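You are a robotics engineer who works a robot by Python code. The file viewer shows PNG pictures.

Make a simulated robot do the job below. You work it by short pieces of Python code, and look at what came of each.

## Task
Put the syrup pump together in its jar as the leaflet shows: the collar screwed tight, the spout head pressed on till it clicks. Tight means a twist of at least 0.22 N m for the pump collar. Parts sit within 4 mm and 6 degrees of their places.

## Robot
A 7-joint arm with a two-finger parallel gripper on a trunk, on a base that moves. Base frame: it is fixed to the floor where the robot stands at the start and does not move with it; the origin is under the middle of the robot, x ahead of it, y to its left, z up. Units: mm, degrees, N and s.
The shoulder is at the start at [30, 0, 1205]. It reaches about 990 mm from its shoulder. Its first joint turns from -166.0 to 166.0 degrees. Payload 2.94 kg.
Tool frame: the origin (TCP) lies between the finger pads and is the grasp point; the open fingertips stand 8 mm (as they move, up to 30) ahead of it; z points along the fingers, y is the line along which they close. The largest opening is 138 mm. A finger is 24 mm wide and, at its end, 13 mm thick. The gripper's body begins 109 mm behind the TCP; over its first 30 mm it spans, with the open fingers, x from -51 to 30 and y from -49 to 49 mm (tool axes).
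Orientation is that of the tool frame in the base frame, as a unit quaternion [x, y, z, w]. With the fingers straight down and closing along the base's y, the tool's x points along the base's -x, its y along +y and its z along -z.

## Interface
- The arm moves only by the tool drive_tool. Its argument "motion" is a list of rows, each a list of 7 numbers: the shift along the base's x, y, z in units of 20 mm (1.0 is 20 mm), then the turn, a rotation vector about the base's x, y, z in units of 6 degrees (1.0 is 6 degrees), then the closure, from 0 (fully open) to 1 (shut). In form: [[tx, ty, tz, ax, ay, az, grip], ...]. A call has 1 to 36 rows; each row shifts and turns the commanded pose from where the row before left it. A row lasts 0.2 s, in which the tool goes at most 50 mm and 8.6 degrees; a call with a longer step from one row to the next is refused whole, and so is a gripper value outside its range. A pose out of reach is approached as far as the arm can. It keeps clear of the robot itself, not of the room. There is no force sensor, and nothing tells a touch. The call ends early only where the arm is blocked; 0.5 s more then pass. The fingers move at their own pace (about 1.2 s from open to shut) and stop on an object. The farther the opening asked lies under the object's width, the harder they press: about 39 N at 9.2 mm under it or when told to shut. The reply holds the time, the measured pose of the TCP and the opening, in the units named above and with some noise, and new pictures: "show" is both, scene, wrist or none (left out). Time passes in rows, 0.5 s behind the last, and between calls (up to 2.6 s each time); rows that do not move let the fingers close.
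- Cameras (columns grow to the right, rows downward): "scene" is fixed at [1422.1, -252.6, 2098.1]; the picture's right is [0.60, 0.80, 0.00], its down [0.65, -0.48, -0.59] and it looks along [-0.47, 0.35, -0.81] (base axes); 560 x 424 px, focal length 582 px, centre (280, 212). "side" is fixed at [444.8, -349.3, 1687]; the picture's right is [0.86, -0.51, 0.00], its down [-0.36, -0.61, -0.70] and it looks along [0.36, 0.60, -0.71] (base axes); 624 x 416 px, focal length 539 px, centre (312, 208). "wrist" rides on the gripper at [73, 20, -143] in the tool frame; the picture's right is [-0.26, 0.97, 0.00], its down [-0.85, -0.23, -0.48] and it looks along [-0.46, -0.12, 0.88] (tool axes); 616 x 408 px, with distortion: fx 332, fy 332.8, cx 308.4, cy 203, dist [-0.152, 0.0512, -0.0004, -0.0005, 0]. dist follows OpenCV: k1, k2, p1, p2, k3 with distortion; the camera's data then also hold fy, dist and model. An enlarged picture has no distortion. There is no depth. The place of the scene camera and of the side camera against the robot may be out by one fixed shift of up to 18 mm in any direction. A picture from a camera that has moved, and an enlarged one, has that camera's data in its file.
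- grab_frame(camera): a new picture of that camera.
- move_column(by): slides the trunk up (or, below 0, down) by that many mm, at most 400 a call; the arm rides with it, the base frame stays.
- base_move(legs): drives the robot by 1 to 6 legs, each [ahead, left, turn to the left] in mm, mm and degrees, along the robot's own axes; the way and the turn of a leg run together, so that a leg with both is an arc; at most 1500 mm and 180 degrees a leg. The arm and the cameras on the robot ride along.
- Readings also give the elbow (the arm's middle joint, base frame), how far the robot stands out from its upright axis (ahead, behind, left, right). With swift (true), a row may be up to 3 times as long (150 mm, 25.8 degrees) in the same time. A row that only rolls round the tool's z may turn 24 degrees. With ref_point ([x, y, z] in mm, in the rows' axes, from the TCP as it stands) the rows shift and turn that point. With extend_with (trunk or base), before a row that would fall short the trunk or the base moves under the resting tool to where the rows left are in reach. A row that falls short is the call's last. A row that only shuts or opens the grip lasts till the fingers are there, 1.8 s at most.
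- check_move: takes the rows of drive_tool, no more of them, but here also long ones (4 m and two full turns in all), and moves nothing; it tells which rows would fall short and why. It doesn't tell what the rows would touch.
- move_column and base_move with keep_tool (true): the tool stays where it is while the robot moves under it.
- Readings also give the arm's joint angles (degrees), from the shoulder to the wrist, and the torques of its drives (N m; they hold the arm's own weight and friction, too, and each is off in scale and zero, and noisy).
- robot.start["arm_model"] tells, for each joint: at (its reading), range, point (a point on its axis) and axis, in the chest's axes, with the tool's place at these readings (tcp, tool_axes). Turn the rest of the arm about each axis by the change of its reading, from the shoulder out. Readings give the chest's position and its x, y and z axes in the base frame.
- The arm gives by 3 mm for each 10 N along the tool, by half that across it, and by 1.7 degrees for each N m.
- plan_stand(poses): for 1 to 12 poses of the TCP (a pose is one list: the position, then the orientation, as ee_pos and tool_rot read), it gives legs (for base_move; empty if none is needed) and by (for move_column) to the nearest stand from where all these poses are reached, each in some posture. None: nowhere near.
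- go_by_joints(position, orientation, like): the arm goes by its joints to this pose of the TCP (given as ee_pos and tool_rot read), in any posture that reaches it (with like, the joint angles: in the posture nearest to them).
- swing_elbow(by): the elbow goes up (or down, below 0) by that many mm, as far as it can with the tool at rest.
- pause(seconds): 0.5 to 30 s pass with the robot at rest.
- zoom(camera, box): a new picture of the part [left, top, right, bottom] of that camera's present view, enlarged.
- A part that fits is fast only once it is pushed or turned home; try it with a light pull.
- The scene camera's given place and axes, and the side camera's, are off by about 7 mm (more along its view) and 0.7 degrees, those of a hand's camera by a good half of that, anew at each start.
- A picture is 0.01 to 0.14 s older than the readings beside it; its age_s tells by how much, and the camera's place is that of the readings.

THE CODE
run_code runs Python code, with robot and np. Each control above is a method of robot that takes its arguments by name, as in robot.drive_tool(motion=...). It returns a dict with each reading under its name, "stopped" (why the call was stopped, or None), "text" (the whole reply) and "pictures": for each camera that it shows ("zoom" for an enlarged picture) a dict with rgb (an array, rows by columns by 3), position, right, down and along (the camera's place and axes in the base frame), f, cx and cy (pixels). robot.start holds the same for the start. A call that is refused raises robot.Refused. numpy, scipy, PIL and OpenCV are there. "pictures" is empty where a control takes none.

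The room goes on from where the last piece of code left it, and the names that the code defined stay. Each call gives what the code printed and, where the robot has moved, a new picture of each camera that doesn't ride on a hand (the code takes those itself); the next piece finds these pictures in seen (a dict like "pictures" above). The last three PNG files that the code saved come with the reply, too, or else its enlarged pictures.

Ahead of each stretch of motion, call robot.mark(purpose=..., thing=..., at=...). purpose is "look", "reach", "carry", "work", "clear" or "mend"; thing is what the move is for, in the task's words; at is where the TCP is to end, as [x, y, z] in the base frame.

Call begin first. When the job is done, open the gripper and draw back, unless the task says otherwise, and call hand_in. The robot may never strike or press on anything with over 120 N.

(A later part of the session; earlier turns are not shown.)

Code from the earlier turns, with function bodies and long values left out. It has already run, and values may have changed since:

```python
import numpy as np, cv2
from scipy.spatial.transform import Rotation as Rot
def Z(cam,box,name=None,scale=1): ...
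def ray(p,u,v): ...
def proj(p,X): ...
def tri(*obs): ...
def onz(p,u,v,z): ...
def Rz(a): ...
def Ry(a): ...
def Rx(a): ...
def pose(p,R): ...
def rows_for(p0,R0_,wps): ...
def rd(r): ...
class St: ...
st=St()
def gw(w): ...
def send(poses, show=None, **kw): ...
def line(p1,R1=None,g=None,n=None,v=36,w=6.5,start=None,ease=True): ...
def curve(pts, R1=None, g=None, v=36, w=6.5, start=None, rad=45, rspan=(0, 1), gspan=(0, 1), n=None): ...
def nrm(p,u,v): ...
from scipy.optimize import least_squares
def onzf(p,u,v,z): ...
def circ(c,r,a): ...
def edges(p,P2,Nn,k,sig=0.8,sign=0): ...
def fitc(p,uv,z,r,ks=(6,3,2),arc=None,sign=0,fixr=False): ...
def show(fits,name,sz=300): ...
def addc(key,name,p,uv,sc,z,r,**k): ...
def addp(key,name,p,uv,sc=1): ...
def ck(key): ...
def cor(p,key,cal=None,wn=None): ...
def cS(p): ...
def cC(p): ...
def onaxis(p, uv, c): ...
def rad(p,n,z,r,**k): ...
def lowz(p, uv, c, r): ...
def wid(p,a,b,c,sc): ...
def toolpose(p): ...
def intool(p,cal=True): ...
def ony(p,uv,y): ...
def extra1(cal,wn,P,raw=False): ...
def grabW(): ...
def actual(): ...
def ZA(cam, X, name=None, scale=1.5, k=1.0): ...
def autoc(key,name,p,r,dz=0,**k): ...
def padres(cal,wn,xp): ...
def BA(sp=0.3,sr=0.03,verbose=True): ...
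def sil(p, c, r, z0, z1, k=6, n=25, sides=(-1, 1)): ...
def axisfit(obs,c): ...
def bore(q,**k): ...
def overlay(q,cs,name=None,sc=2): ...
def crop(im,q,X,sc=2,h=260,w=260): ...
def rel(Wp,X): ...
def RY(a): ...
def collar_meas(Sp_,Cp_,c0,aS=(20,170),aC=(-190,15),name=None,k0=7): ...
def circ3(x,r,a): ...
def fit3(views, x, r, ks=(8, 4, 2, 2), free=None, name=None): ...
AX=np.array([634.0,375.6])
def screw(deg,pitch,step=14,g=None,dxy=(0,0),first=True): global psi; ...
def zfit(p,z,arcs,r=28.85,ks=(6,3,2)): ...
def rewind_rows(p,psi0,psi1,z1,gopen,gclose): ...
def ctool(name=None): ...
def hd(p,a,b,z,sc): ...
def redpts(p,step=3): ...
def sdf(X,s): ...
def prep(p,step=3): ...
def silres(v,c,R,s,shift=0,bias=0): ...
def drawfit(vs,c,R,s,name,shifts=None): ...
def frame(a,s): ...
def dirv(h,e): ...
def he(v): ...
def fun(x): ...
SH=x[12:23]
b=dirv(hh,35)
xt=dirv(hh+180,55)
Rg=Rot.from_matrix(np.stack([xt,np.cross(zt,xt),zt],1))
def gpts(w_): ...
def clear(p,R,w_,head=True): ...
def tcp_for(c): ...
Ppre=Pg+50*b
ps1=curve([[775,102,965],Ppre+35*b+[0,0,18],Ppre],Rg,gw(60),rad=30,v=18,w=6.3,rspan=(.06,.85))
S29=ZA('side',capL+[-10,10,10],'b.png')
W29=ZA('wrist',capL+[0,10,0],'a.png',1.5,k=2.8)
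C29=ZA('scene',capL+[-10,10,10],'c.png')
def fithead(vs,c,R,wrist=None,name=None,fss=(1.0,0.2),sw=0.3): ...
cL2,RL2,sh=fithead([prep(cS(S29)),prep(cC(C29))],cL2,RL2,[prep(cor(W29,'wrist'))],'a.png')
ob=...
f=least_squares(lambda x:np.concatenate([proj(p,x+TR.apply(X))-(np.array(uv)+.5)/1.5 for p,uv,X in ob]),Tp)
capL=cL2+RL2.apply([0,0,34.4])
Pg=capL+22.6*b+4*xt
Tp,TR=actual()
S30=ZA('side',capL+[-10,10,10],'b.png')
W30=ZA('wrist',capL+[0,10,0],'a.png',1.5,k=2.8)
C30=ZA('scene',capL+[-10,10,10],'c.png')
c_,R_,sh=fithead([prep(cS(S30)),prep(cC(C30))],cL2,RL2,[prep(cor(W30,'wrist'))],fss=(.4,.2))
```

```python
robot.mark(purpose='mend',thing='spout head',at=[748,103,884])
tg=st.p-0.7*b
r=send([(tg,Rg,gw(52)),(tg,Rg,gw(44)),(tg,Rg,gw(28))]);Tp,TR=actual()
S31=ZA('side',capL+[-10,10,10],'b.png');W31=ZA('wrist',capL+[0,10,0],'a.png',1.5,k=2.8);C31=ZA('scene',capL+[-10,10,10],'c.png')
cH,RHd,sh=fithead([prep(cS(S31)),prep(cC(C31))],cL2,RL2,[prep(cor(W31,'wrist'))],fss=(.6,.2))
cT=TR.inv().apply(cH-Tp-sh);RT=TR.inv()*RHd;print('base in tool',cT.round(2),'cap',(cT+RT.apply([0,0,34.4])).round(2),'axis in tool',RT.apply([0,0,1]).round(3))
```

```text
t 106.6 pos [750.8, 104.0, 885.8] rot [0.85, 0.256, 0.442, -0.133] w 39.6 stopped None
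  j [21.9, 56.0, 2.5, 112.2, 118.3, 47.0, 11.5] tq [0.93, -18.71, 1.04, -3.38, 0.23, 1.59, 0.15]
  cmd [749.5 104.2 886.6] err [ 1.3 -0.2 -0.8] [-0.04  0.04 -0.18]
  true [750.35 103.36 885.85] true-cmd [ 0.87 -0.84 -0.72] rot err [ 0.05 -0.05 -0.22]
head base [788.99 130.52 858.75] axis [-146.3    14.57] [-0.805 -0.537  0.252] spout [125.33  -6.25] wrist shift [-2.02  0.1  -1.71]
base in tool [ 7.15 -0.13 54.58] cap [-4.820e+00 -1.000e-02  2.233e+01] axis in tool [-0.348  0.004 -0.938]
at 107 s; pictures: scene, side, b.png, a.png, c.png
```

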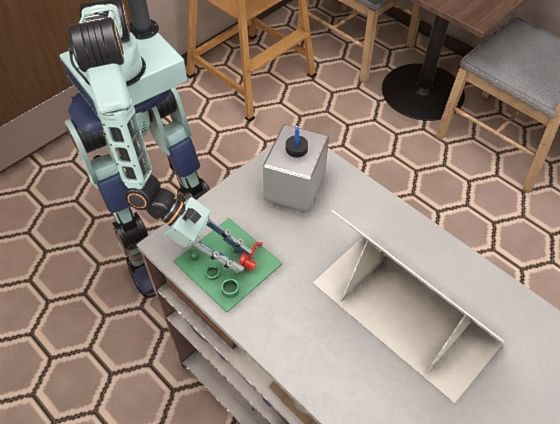

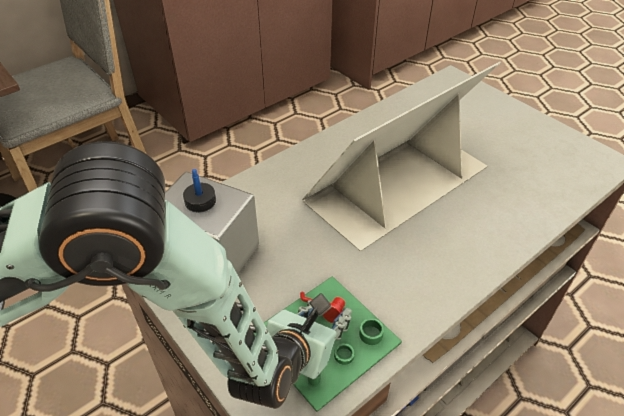

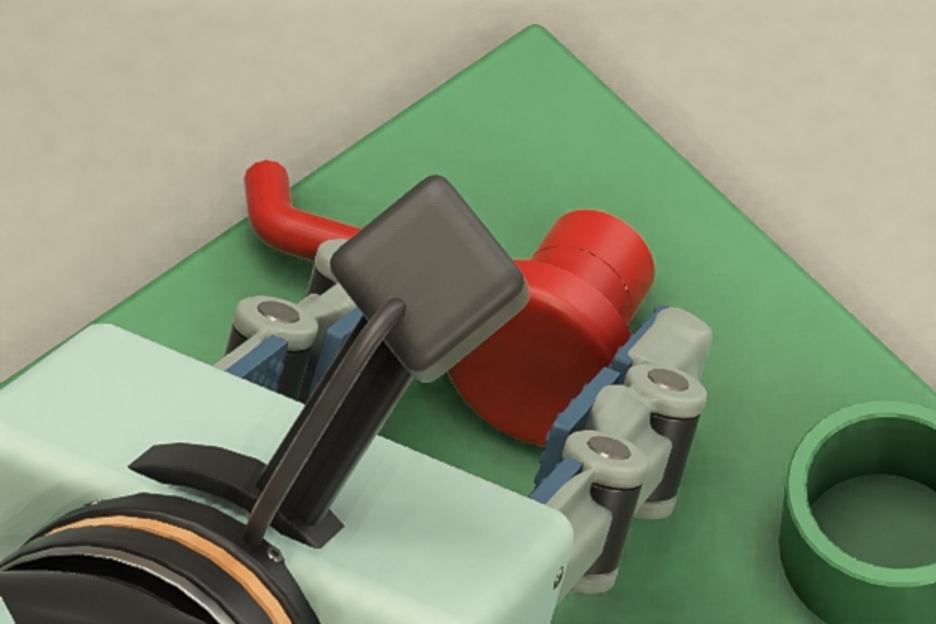

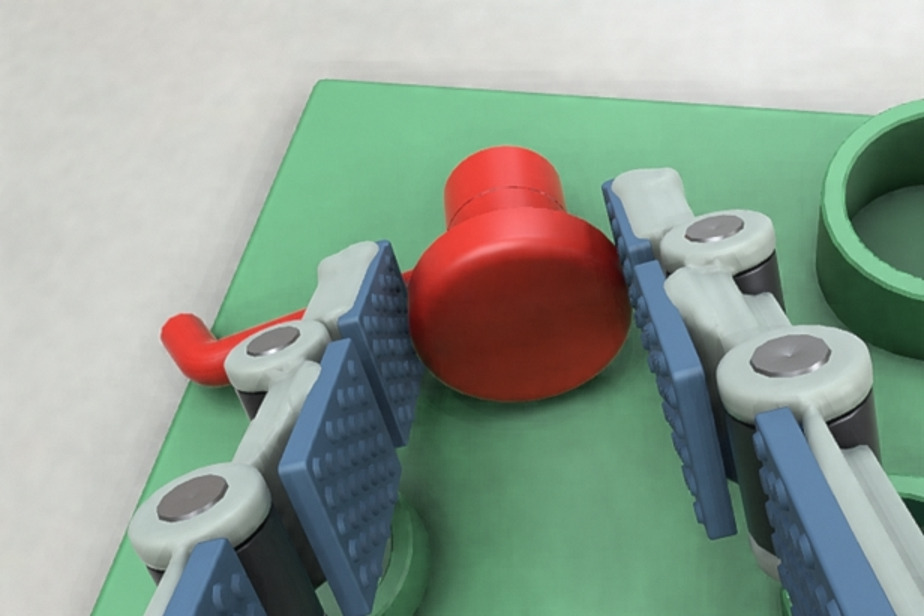

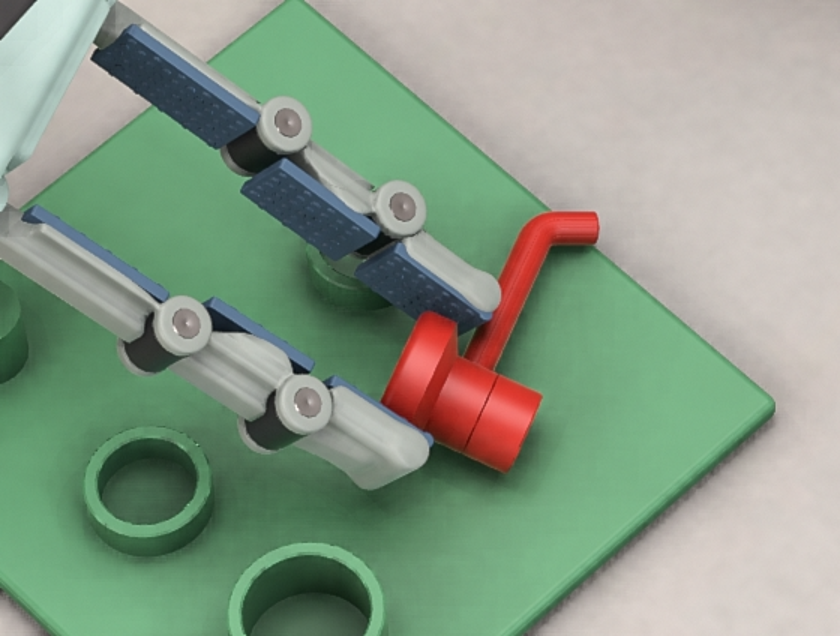

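```python
RH=Rz(124.15);Rj=RH*RT.inv()
def tcp_for(c,R=None):return np.array(c,float)-(Rj if R is None else R).apply(cT)
St0=ZA('side',[634,375,1050],None);Ct0=ZA('scene',[634,375,1050],None)
try:print('stem',axisfit([sil(cS(St0),AX,6,1035,1055,k=6),sil(cC(Ct0),AX,6,1035,1055,k=5)],AX))
except Exception as e:print(e)
Ph=tcp_for([634.3,375.0,1078])
ps=curve([[st.p[0]-8,st.p[1]-4,1010],[690,215,1170],Ph+[0,0,32],Ph],Rj,rad=55,v=22,w=5.5,rspan=(.1,.86))
print(len(ps),Ph,robot.check_move(motion=rows_for(st.p,st.R,[(p,R) for p,R,g in ps]))['text'])
dm=[]
for p,R,g in ps:
    X=p+R.apply(np.vstack([gpts(40),cT+RT.apply([[0,0,0],[12,0,0],[-12,0,0],[0,12,0],[0,-12,0],[40,0,15],[75,0,2]])]));Y=Rz(-124.15).apply(X-[634,375.7,0])
    dj=np.linalg.norm(np.maximum(np.abs(Y-[0,0,915])-[80,65,75],0),axis=1).min();ds=np.hypot(np.linalg.norm(Y[:,:2],axis=1),np.maximum(Y[:,2]-1069,0)).min();dm.append((round(dj),round(ds)))
print(dm)
```

```text
[(np.float64(-0.16), np.float64(5.87), (np.float64(0.08), np.float64(0.1))), (np.float64(0.36), np.float64(5.95), (np.float64(0.24), np.float64(0.1)))] -> offset [ 0.04 -0.5 ] res [ 0. -0.]
stem [634.04258025 375.10011092]
31 [ 645.15945566  380.747375   1131.65440156] every row is in reach
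[(135, 216), (135, 215), (135, 215), (135, 215), (135, 215), (135, 215), (134, 215), (132, 213), (128, 209), (121, 203), (111, 194), (101, 182), (92, 169), (87, 156), (87, 144), (92, 131), (101, 118), (110, 105), (118, 92), (123, 78), (124, 65), (121, 54), (121, 50), (122, 51), (121, 55), (119, 45), (116, 38), (109, 31), (102, 23), (94, 15), (88, 9)]
at 107 s; pictures: scene, side, 287_zoom.png, 288_zoom.png
```

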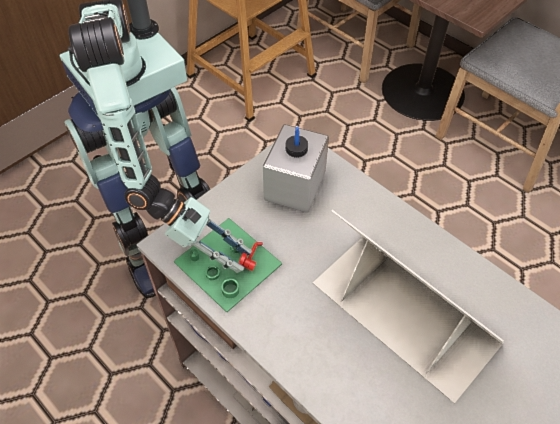

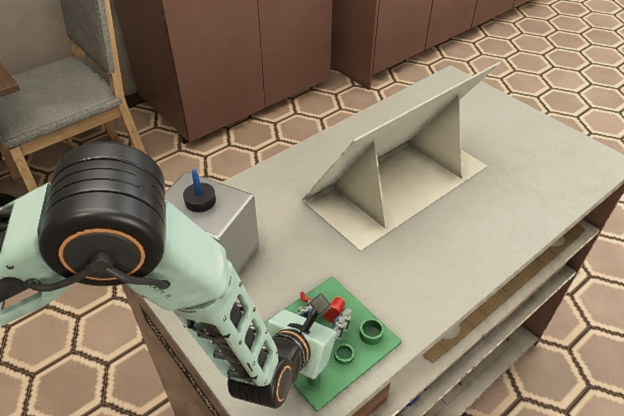

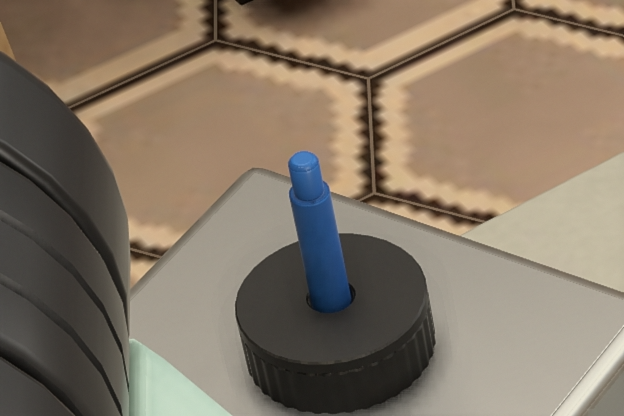

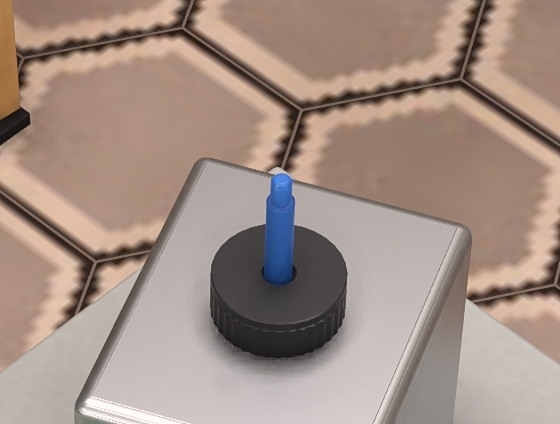

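```python
robot.mark(purpose='carry',thing='spout head',at=[645,381,1110])
r=send(ps);Tp,TR=actual()
X0=np.array([634.3,375,1085])
S32=ZA('side',X0+[-8,12,0],'b.png');W32=ZA('wrist',X0+[-8,12,0],'a.png',1.5,k=2.8);C32=ZA('scene',X0+[-8,12,0],'c.png')
```

```text
t 113.3 pos [646.2, 378.2, 1131.5] rot [0.956, 0.233, -0.172, 0.042] w 39.6 stopped None
  j [-38.7, 48.8, -23.1, 54.4, 14.5, 99.8, 172.0] tq [0.64, -21.41, -1.16, -6.45, -0.05, 0.47, 0.22]
  cmd [ 645.2  380.7 1131.7] err [ 1.  -2.5 -0.2] [ 0.15  0.12 -0.23]
  true [ 646.37  377.5  1130.78] true-cmd [ 1.21 -3.24 -0.87] rot err [ 0.11  0.06 -0.11]
at 113 s; pictures: scene, side, b.png, a.png, c.png
```

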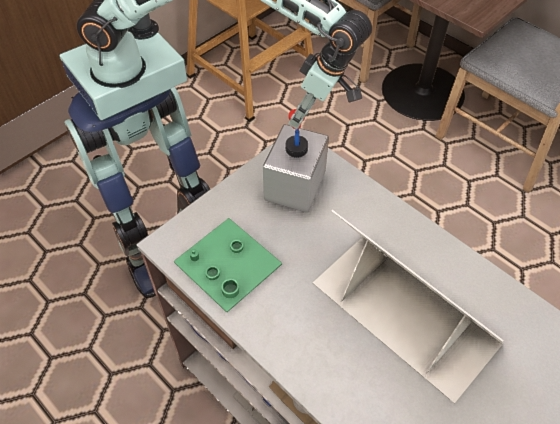

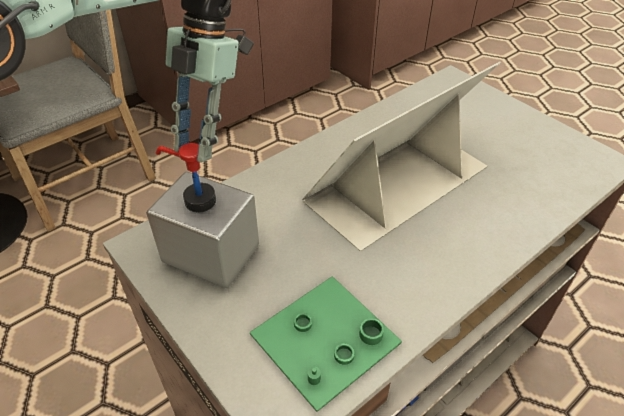

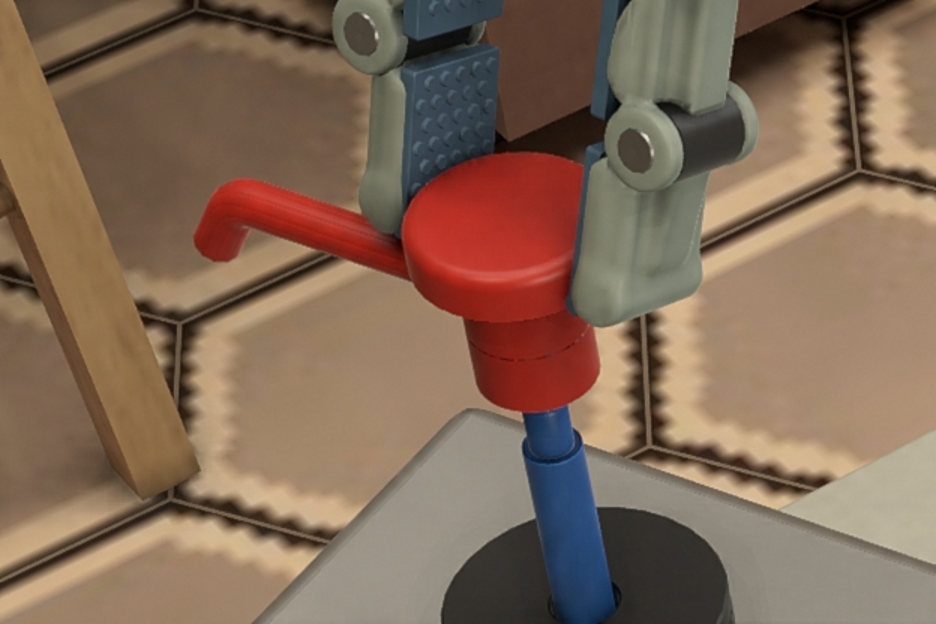

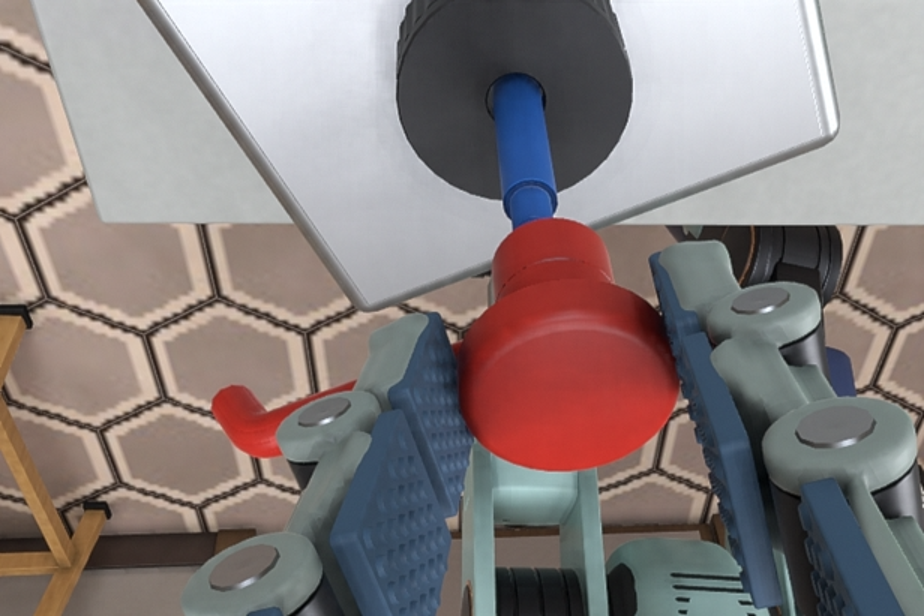

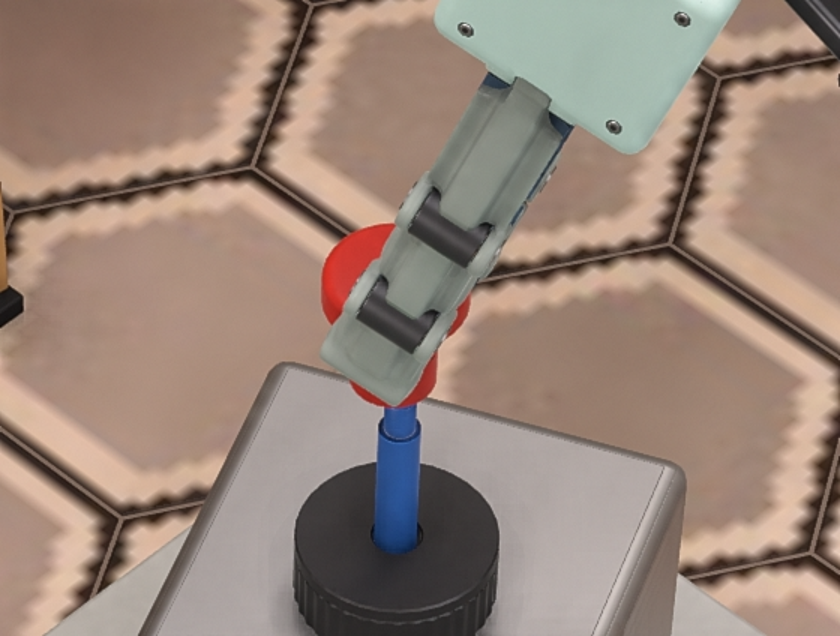

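```python
print(st.last['text'])
def redpts(p,step=3):
    im=p['rgb'].astype(float);s=(im[...,0]-np.maximum(im[...,1],im[...,2]))/(im.sum(2)/3+25)
    s=cv2.resize(s.astype(np.float32),None,fx=2,fy=2,interpolation=cv2.INTER_LINEAR)
    m=(s>0.55).astype(np.uint8);m=cv2.morphologyEx(m,cv2.MORPH_CLOSE,np.ones((5,5),np.uint8))
    cs,_=cv2.findContours(m,cv2.RETR_EXTERNAL,cv2.CHAIN_APPROX_NONE)
    P=np.concatenate([c[::step*2,0] for c in cs if cv2.contourArea(c)>300]).astype(float);P=(P+.5)/2
    h,w_=im.shape[:2];return P[(P[:,0]>2)&(P[:,0]<w_-2)&(P[:,1]>2)&(P[:,1]<h-2)]
cH,RHd,sh=fithead([prep(cS(S32),2),prep(cC(C32),1)],Tp+TR.apply(cT),TR*RT,[prep(cor(W32,'wrist'))],'a.png',fss=(.8,.2))
print('base in tool',TR.inv().apply(cH-Tp-sh).round(2))
qW=cor(W32,'wrist');qW['position']=qW['position']+sh
stem=axisfit([sil(cS(S32),AX,6,1038,1054,k=6),sil(cC(C32),AX,6,1038,1054,k=5),sil(qW,AX,6,1035,1050,k=6)],AX);print('stem',stem)
tipc=axisfit([sil(cS(S32),stem,4.5,1059,1064,k=3),sil(cC(C32),stem,4.5,1059,1064,k=3)],stem);print('tip',tipc)
print(robot.check_move(motion=rows_for(st.p,st.R,[(st.p+[0,3,-d],st.R) for d in (5,10,20,30,40,50)]))['text'])
```

```text
clock: 113.3
ee_pos: [646.2, 378.2, 1131.5]
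tool_rot: [0.956, 0.233, -0.172, 0.042]
width: 39.6
joint angles: [-38.7, 48.8, -23.1, 54.4, 14.5, 99.8, 172.0]
joint torques: [0.64, -21.41, -1.16, -6.45, -0.05, 0.47, 0.22]
elbow: [402.0, 293.6, 1417.7]
joints allow a turn about the tool's z of: [0.0, -360.0]
trunk travel left (down, up): [-425.0, 29.0]
robot x, y, heading: [138.8, 124.8, -0.3]
stands out: [648.0, 283.0, 349.0, 283.0]
chest position: [136.8, 125.8, 1203.8]
chest axes: [[1.0, -0.0046, 0.0], [0.0046, 1.0, 0.0], [0.0, 0.0, 1.0]]
head base [ 633.67  372.07 1077.64] axis [ 0.83 89.56] [0.008 0.    1.   ] spout [124.34   0.24] wrist shift [-1.55  0.42  0.69]
base in tool [ 6.920e+00 -4.000e-02  5.485e+01]
[(np.float64(-0.15), np.float64(5.85), (np.float64(0.04), np.float64(0.22))), (np.float64(0.36), np.float64(5.84), (np.float64(0.09), np.float64(0.16))), (np.float64(0.59), np.float64(6.08), (np.float64(0.05), np.float64(0.04)))] -> offset [ 0.05 -0.56] res [-0.04  0.04 -0.04]
stem [634.04884736 375.04256486]
[(np.float64(-0.07), np.float64(4.36), (np.float64(0.2), np.float64(0.2))), (np.float64(-0.05), np.float64(4.45), (np.float64(0.28), np.float64(0.24)))] -> offset [0.08 0.01] res [-0.  0.]
tip [634.12408563 375.04771755]
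every row is in reach
at 113 s; pictures: scene, side, a.png
```

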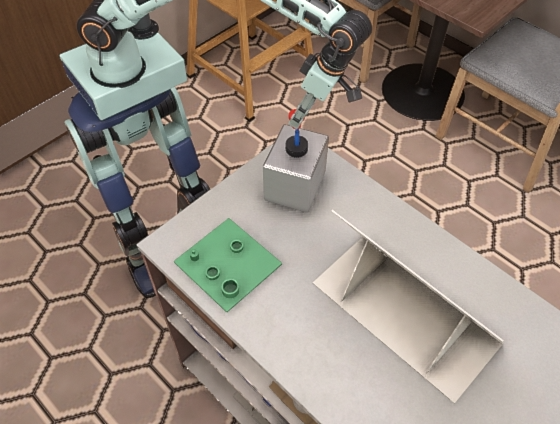

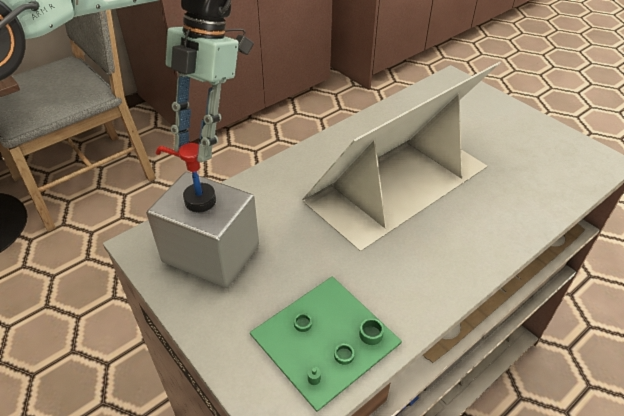

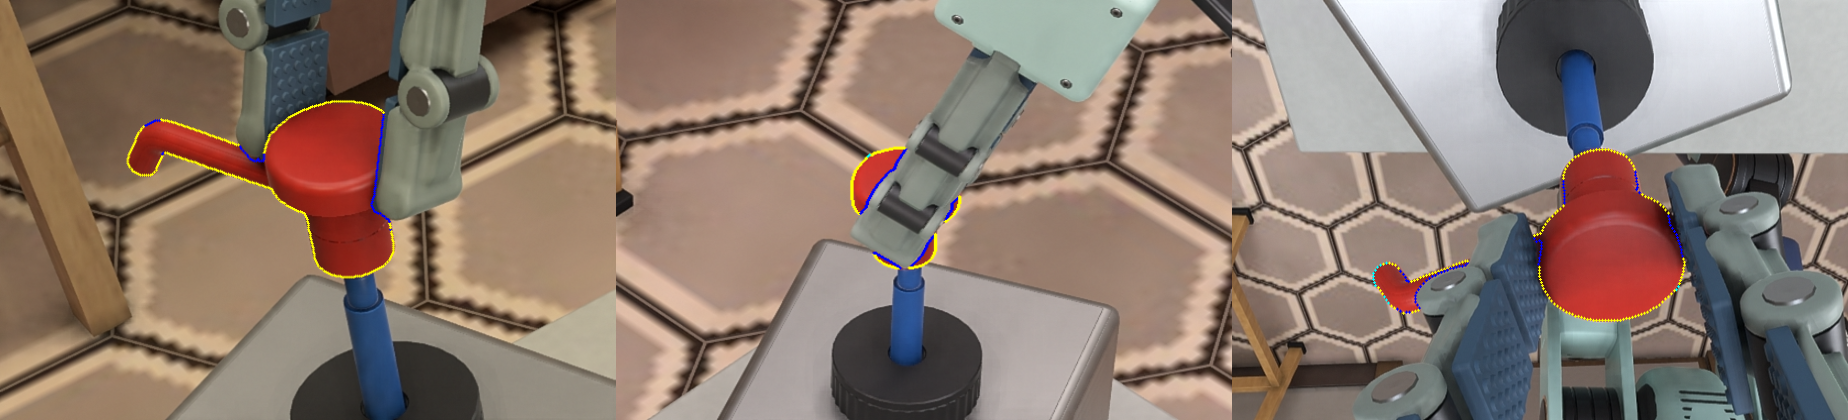

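```python
robot.mark(purpose='carry',thing='spout head',at=[645,381,1125])
p0=st.p.copy();d=np.array([0.45,2.95,-6.0])
r=send([(p0+d*s,st.R,st.g) for s in ([.4,.4,.2],[.85,.85,.6],[1,1,1])])
def headmeas(c0,R0_,name='a.png'):
    global Tp,TR,Sx,Wx,Cx
    Tp,TR=actual();X0=np.array([634.3,375,c0[2]+7])+[-8,12,0]
    Sx=ZA('side',X0,'b.png');Wx=ZA('wrist',X0,None,1.5,k=2.8);Cx=ZA('scene',X0,'c.png')
    c,R,sh=fithead([prep(cS(Sx),2),prep(cC(Cx),1)],np.array(c0,float),R0_,[prep(cor(Wx,'wrist'))],name,fss=(1.5,.5,.2))
    print('base in tool',TR.inv().apply(c-Tp-sh).round(2),'axis in tool',(TR.inv()*R).apply([0,0,1]).round(3),'TCP-cmd',(Tp+sh-st.p).round(2));return c,R
cH,RHd=headmeas(cH+d,RHd)
```

```text
t 114.2 pos [646.8, 381.1, 1124.5] rot [0.956, 0.233, -0.172, 0.042] w 39.6 stopped None
  j [-38.9, 49.4, -23.0, 54.4, 14.7, 99.3, 172.4] tq [0.9, -21.19, -1.34, -6.94, -0.05, 0.46, 0.23]
  cmd [ 645.6  383.7 1125.7] err [ 1.2 -2.6 -1.2] [ 0.15  0.12 -0.23]
  true [ 644.96  381.62 1123.73] true-cmd [-0.65 -2.08 -1.92] rot err [ 0.06  0.12 -0.11]
head base [ 633.47  375.75 1071.38] axis [-8.71 89.55] [ 0.008 -0.001  1.   ] spout [124.33   0.31] wrist shift [-0.3  -0.09  1.44]
base in tool [ 6.99 -0.14 54.8 ] axis in tool [-0.343  0.006 -0.939] TCP-cmd [-0.95 -2.17 -0.49]
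at 114 s; pictures: scene, side, b.png, c.png, a.png
```

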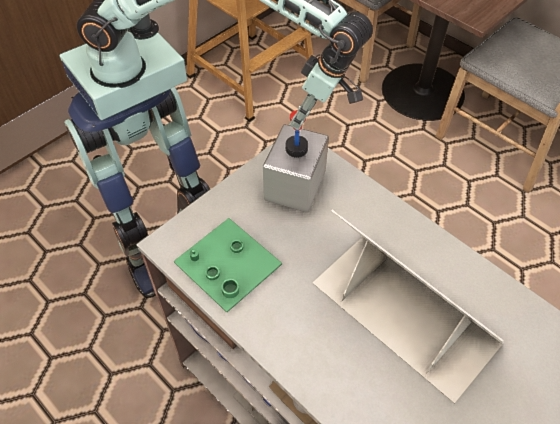

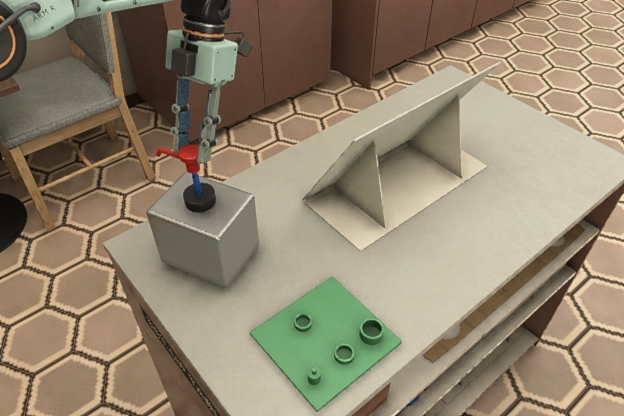

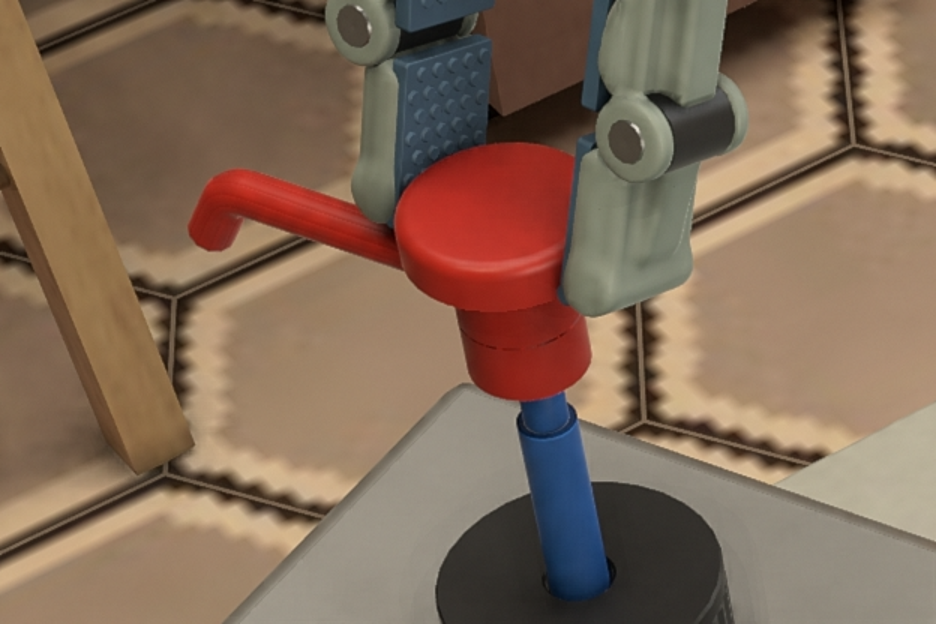

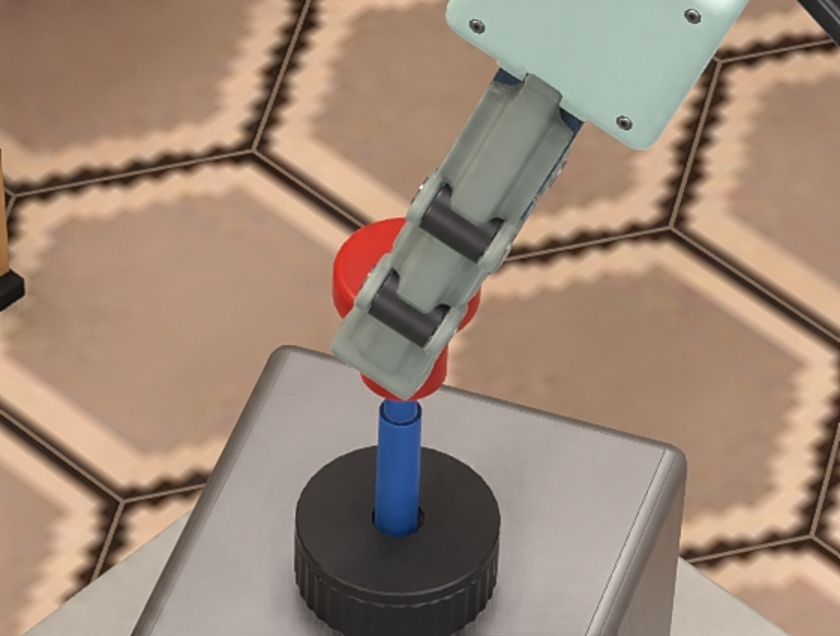

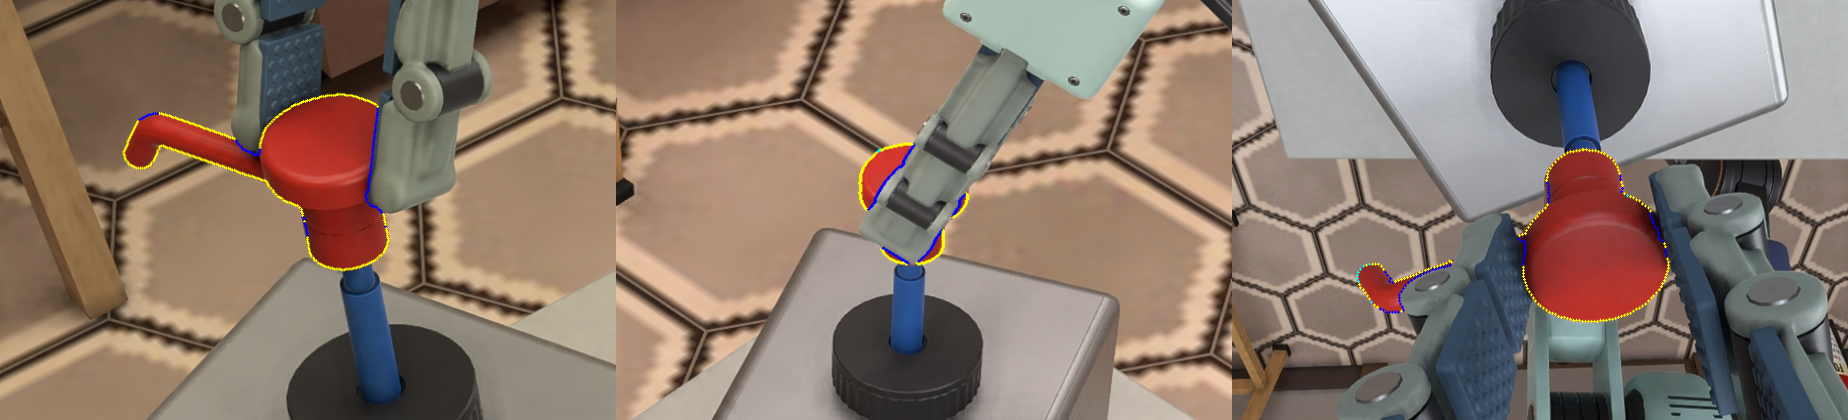

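```python
robot.mark(purpose='work',thing='spout head',at=[645,381,1118])
p0=st.p.copy();d=np.array([0.55,-0.55,-7.0])
r=send([(p0+d*s,st.R,st.g) for s in ([.8,.8,.12],[1,1,.3],[1,1,.52],[1,1,.76],[1,1,1])])
cH,RHd=headmeas(cH+d,RHd)
```

```text
t 115.5 pos [646.5, 381.2, 1118.6] rot [0.956, 0.233, -0.171, 0.043] w 39.6 stopped None
  j [-38.9, 49.6, -22.9, 55.0, 14.7, 98.5, 172.3] tq [0.52, -20.3, -0.94, -5.81, 0.06, 0.28, 0.15]
  cmd [ 646.2  383.1 1118.7] err [ 0.3 -1.9 -0.1] [ 0.07 -0.01 -0.21]
  true [ 647.1   381.9  1117.49] true-cmd [ 0.94 -1.24 -1.17] rot err [ 0.01  0.03 -0.15]
head base [ 633.6  375.4 1065.2] axis [-2.25 89.49] [ 0.009 -0.     1.   ] spout [124.2   0.3] wrist shift [-2.37 -0.74  1.48]
base in tool [ 6.98 -0.19 54.77] axis in tool [-0.341  0.008 -0.94 ] TCP-cmd [-1.43 -1.98  0.32]
at 116 s; pictures: scene, side, b.png, c.png, a.png
```

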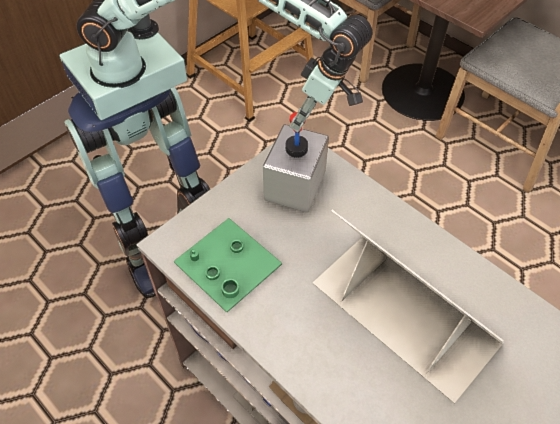

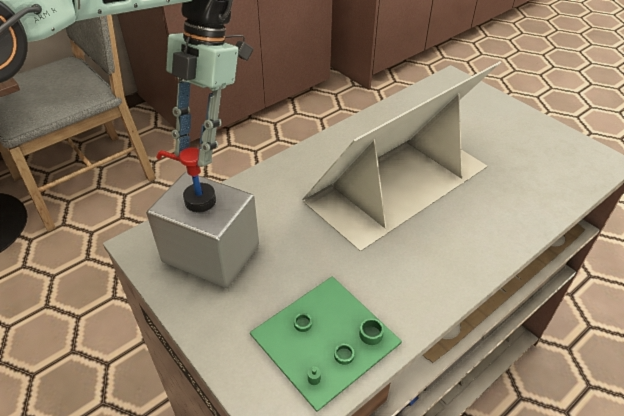

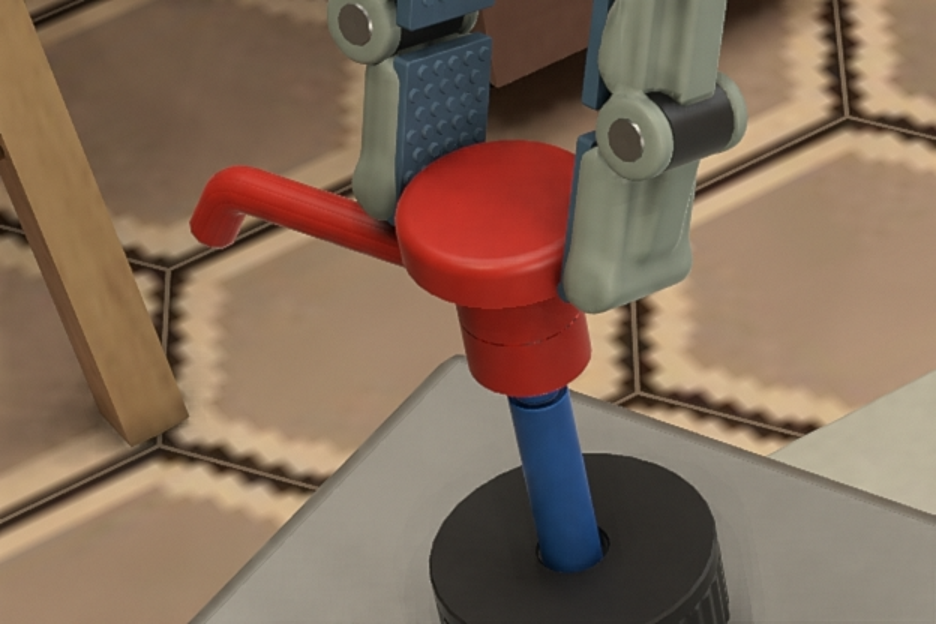

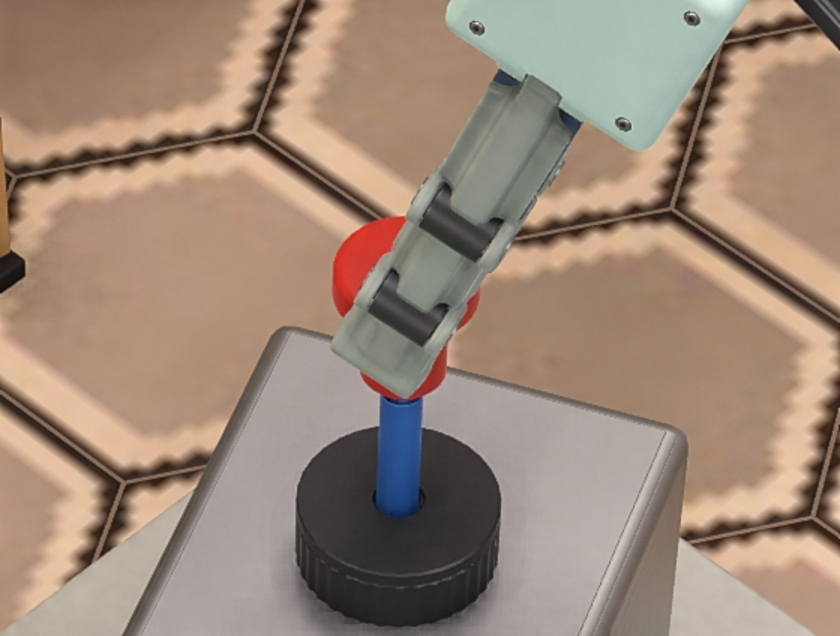

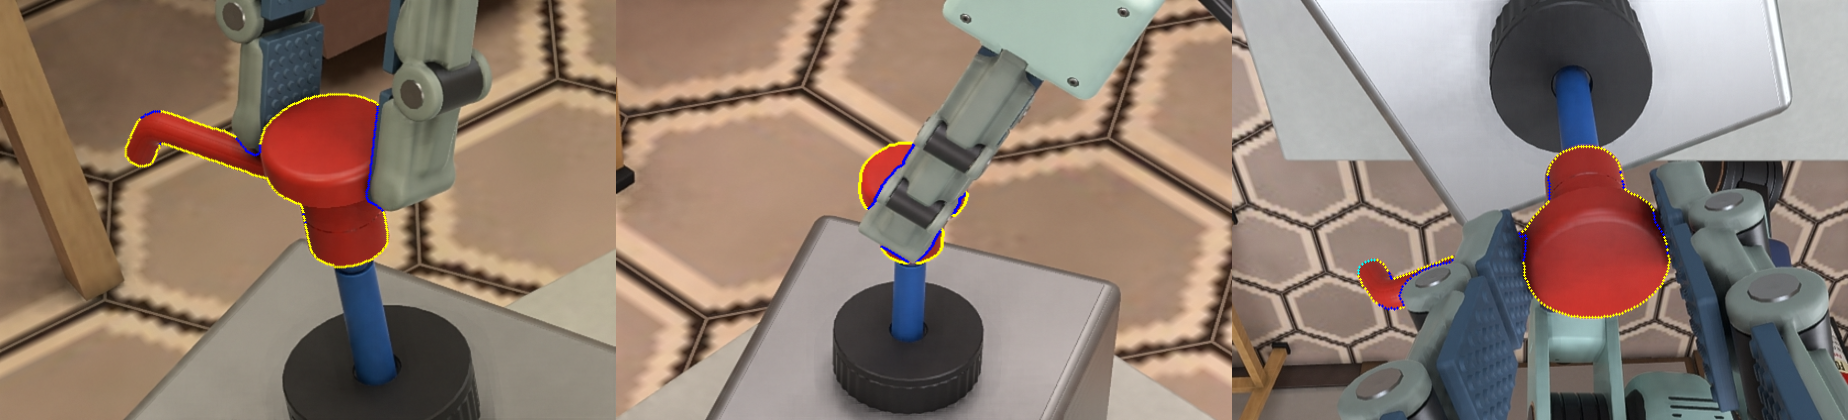

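```python
robot.mark(purpose='work',thing='spout head',at=[645,381,1109])
p0=st.p.copy();d=np.array([0.3,-0.2,-10.0])
r=send([(p0+d*s,st.R,st.g) for s in (.2,.4,.6,.8,1)])
cH,RHd=headmeas(cH+[0,0,-6],RHd)
```

```text
t 116.8 pos [647.3, 380.1, 1111.3] rot [0.956, 0.234, -0.173, 0.043] w 39.6 stopped None
  j [-39.0, 49.9, -22.9, 55.9, 14.8, 97.4, 172.1] tq [0.67, -17.62, -0.52, -4.88, 0.14, -0.43, 0.2]
  cmd [ 646.5  382.9 1108.7] err [ 0.8 -2.8  2.6] [ 0.04  0.21 -0.11]
  true [ 647.17  381.26 1110.11] true-cmd [ 0.71 -1.69  1.46] rot err [ 0.05  0.16 -0.14]
head base [ 633.19  374.69 1057.29] axis [ 0.66 89.34] [0.012 0.    1.   ] spout [124.18   0.37] wrist shift [-2.86 -0.83  0.78]
base in tool [ 7.04 -0.12 54.59] axis in tool [-0.34   0.007 -0.94 ] TCP-cmd [-2.15 -2.52  2.24]
at 117 s; pictures: scene, side, b.png, c.png, a.png
```

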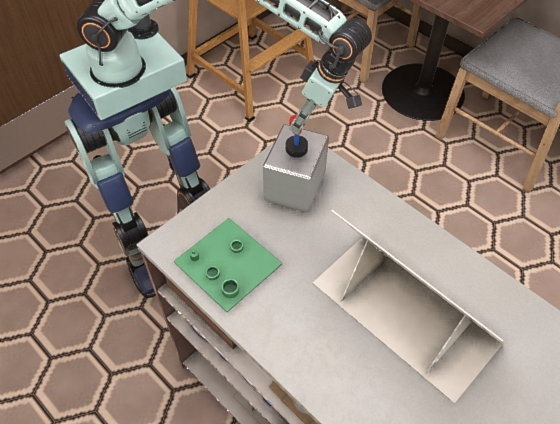

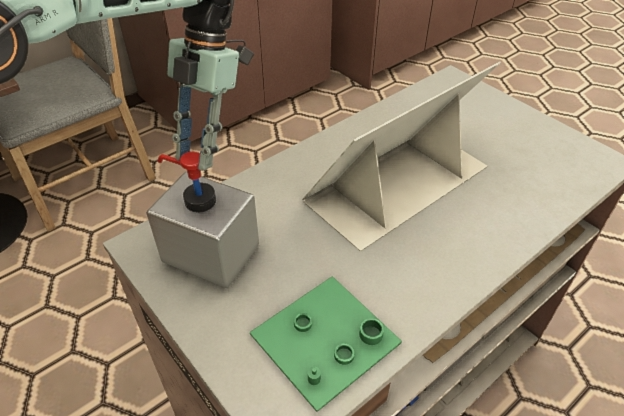

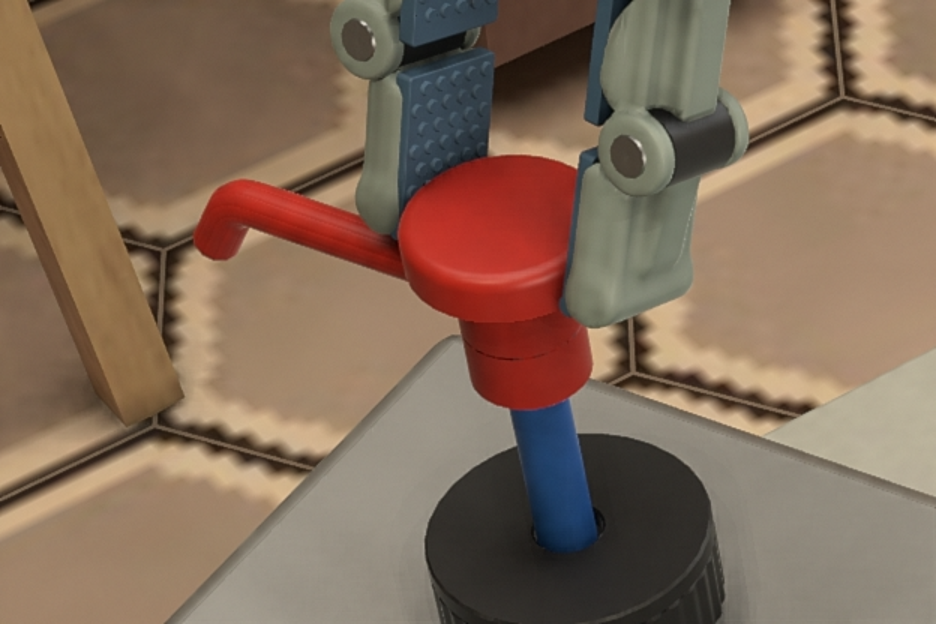

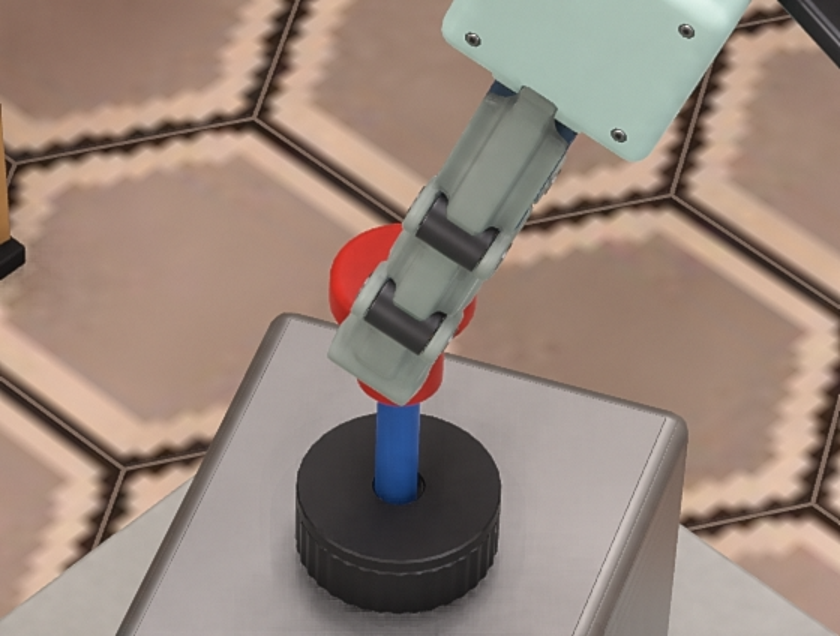

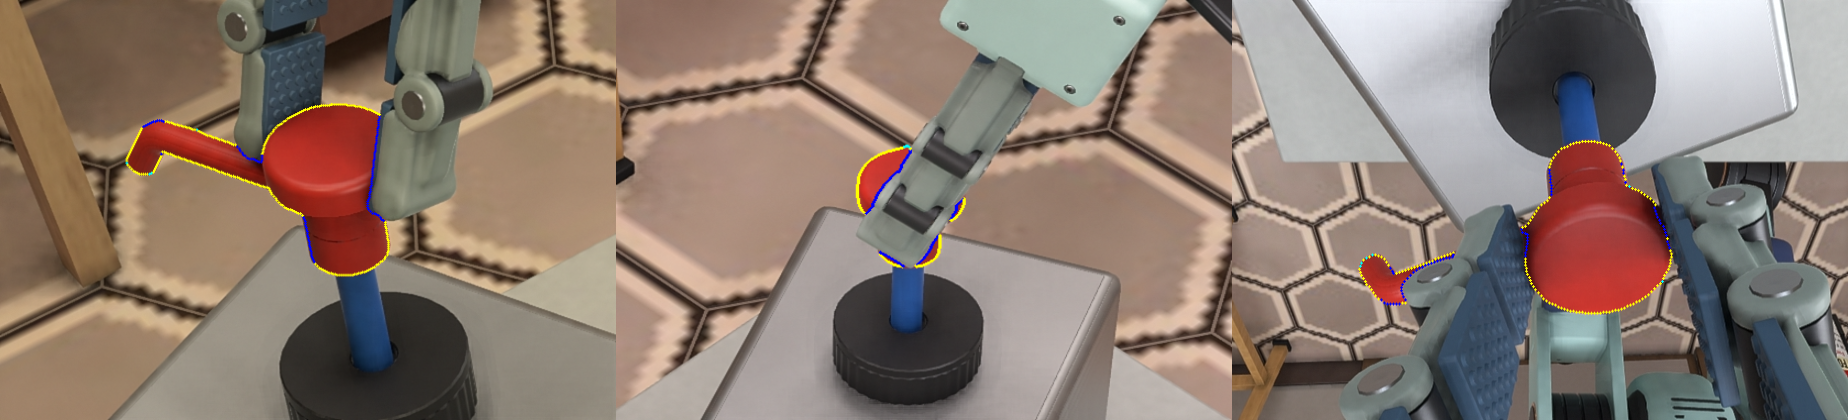

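```python
print('shoulder z',lowz(cS(S32),np.array((555,463))/1.5,np.r_[stem,0],5.8),lowz(cC(C32),np.array((399,441))/1.5,np.r_[stem,0],5.8))
robot.mark(purpose='work',thing='spout head',at=[645,381,1109])
p0=st.p.copy();d=np.array([0.9,0.6,-7.0])
r=send([(p0+d*s,st.R,st.g) for s in (.25,.5,.75,1)])
cH,RHd=headmeas(cH+[0,0,-1],RHd)
```

```text
shoulder z 1056.5 1057.1
t 117.7 pos [647.6, 380.2, 1110.9] rot [0.956, 0.234, -0.173, 0.043] w 39.6 stopped None
  j [-38.9, 50.3, -22.9, 55.5, 14.8, 97.6, 172.2] tq [1.19, -11.32, 0.25, -2.87, 0.33, -1.74, 0.24]
  cmd [ 647.4  383.5 1101.7] err [ 0.2 -3.3  9.2] [ 0.04  0.21 -0.11]
  true [ 647.46  381.29 1109.77] true-cmd [ 0.1  -2.26  8.12] rot err [-0.02  0.11 -0.12]
head base [ 633.59  374.66 1056.77] axis [-0.15 89.44] [ 0.01 -0.    1.  ] spout [124.19   0.32] wrist shift [-2.78 -0.83  0.64]
base in tool [ 7.04 -0.14 54.63] axis in tool [-0.342  0.007 -0.94 ] TCP-cmd [-2.68 -3.09  8.76]
at 118 s; pictures: scene, side, b.png, c.png, a.png
```

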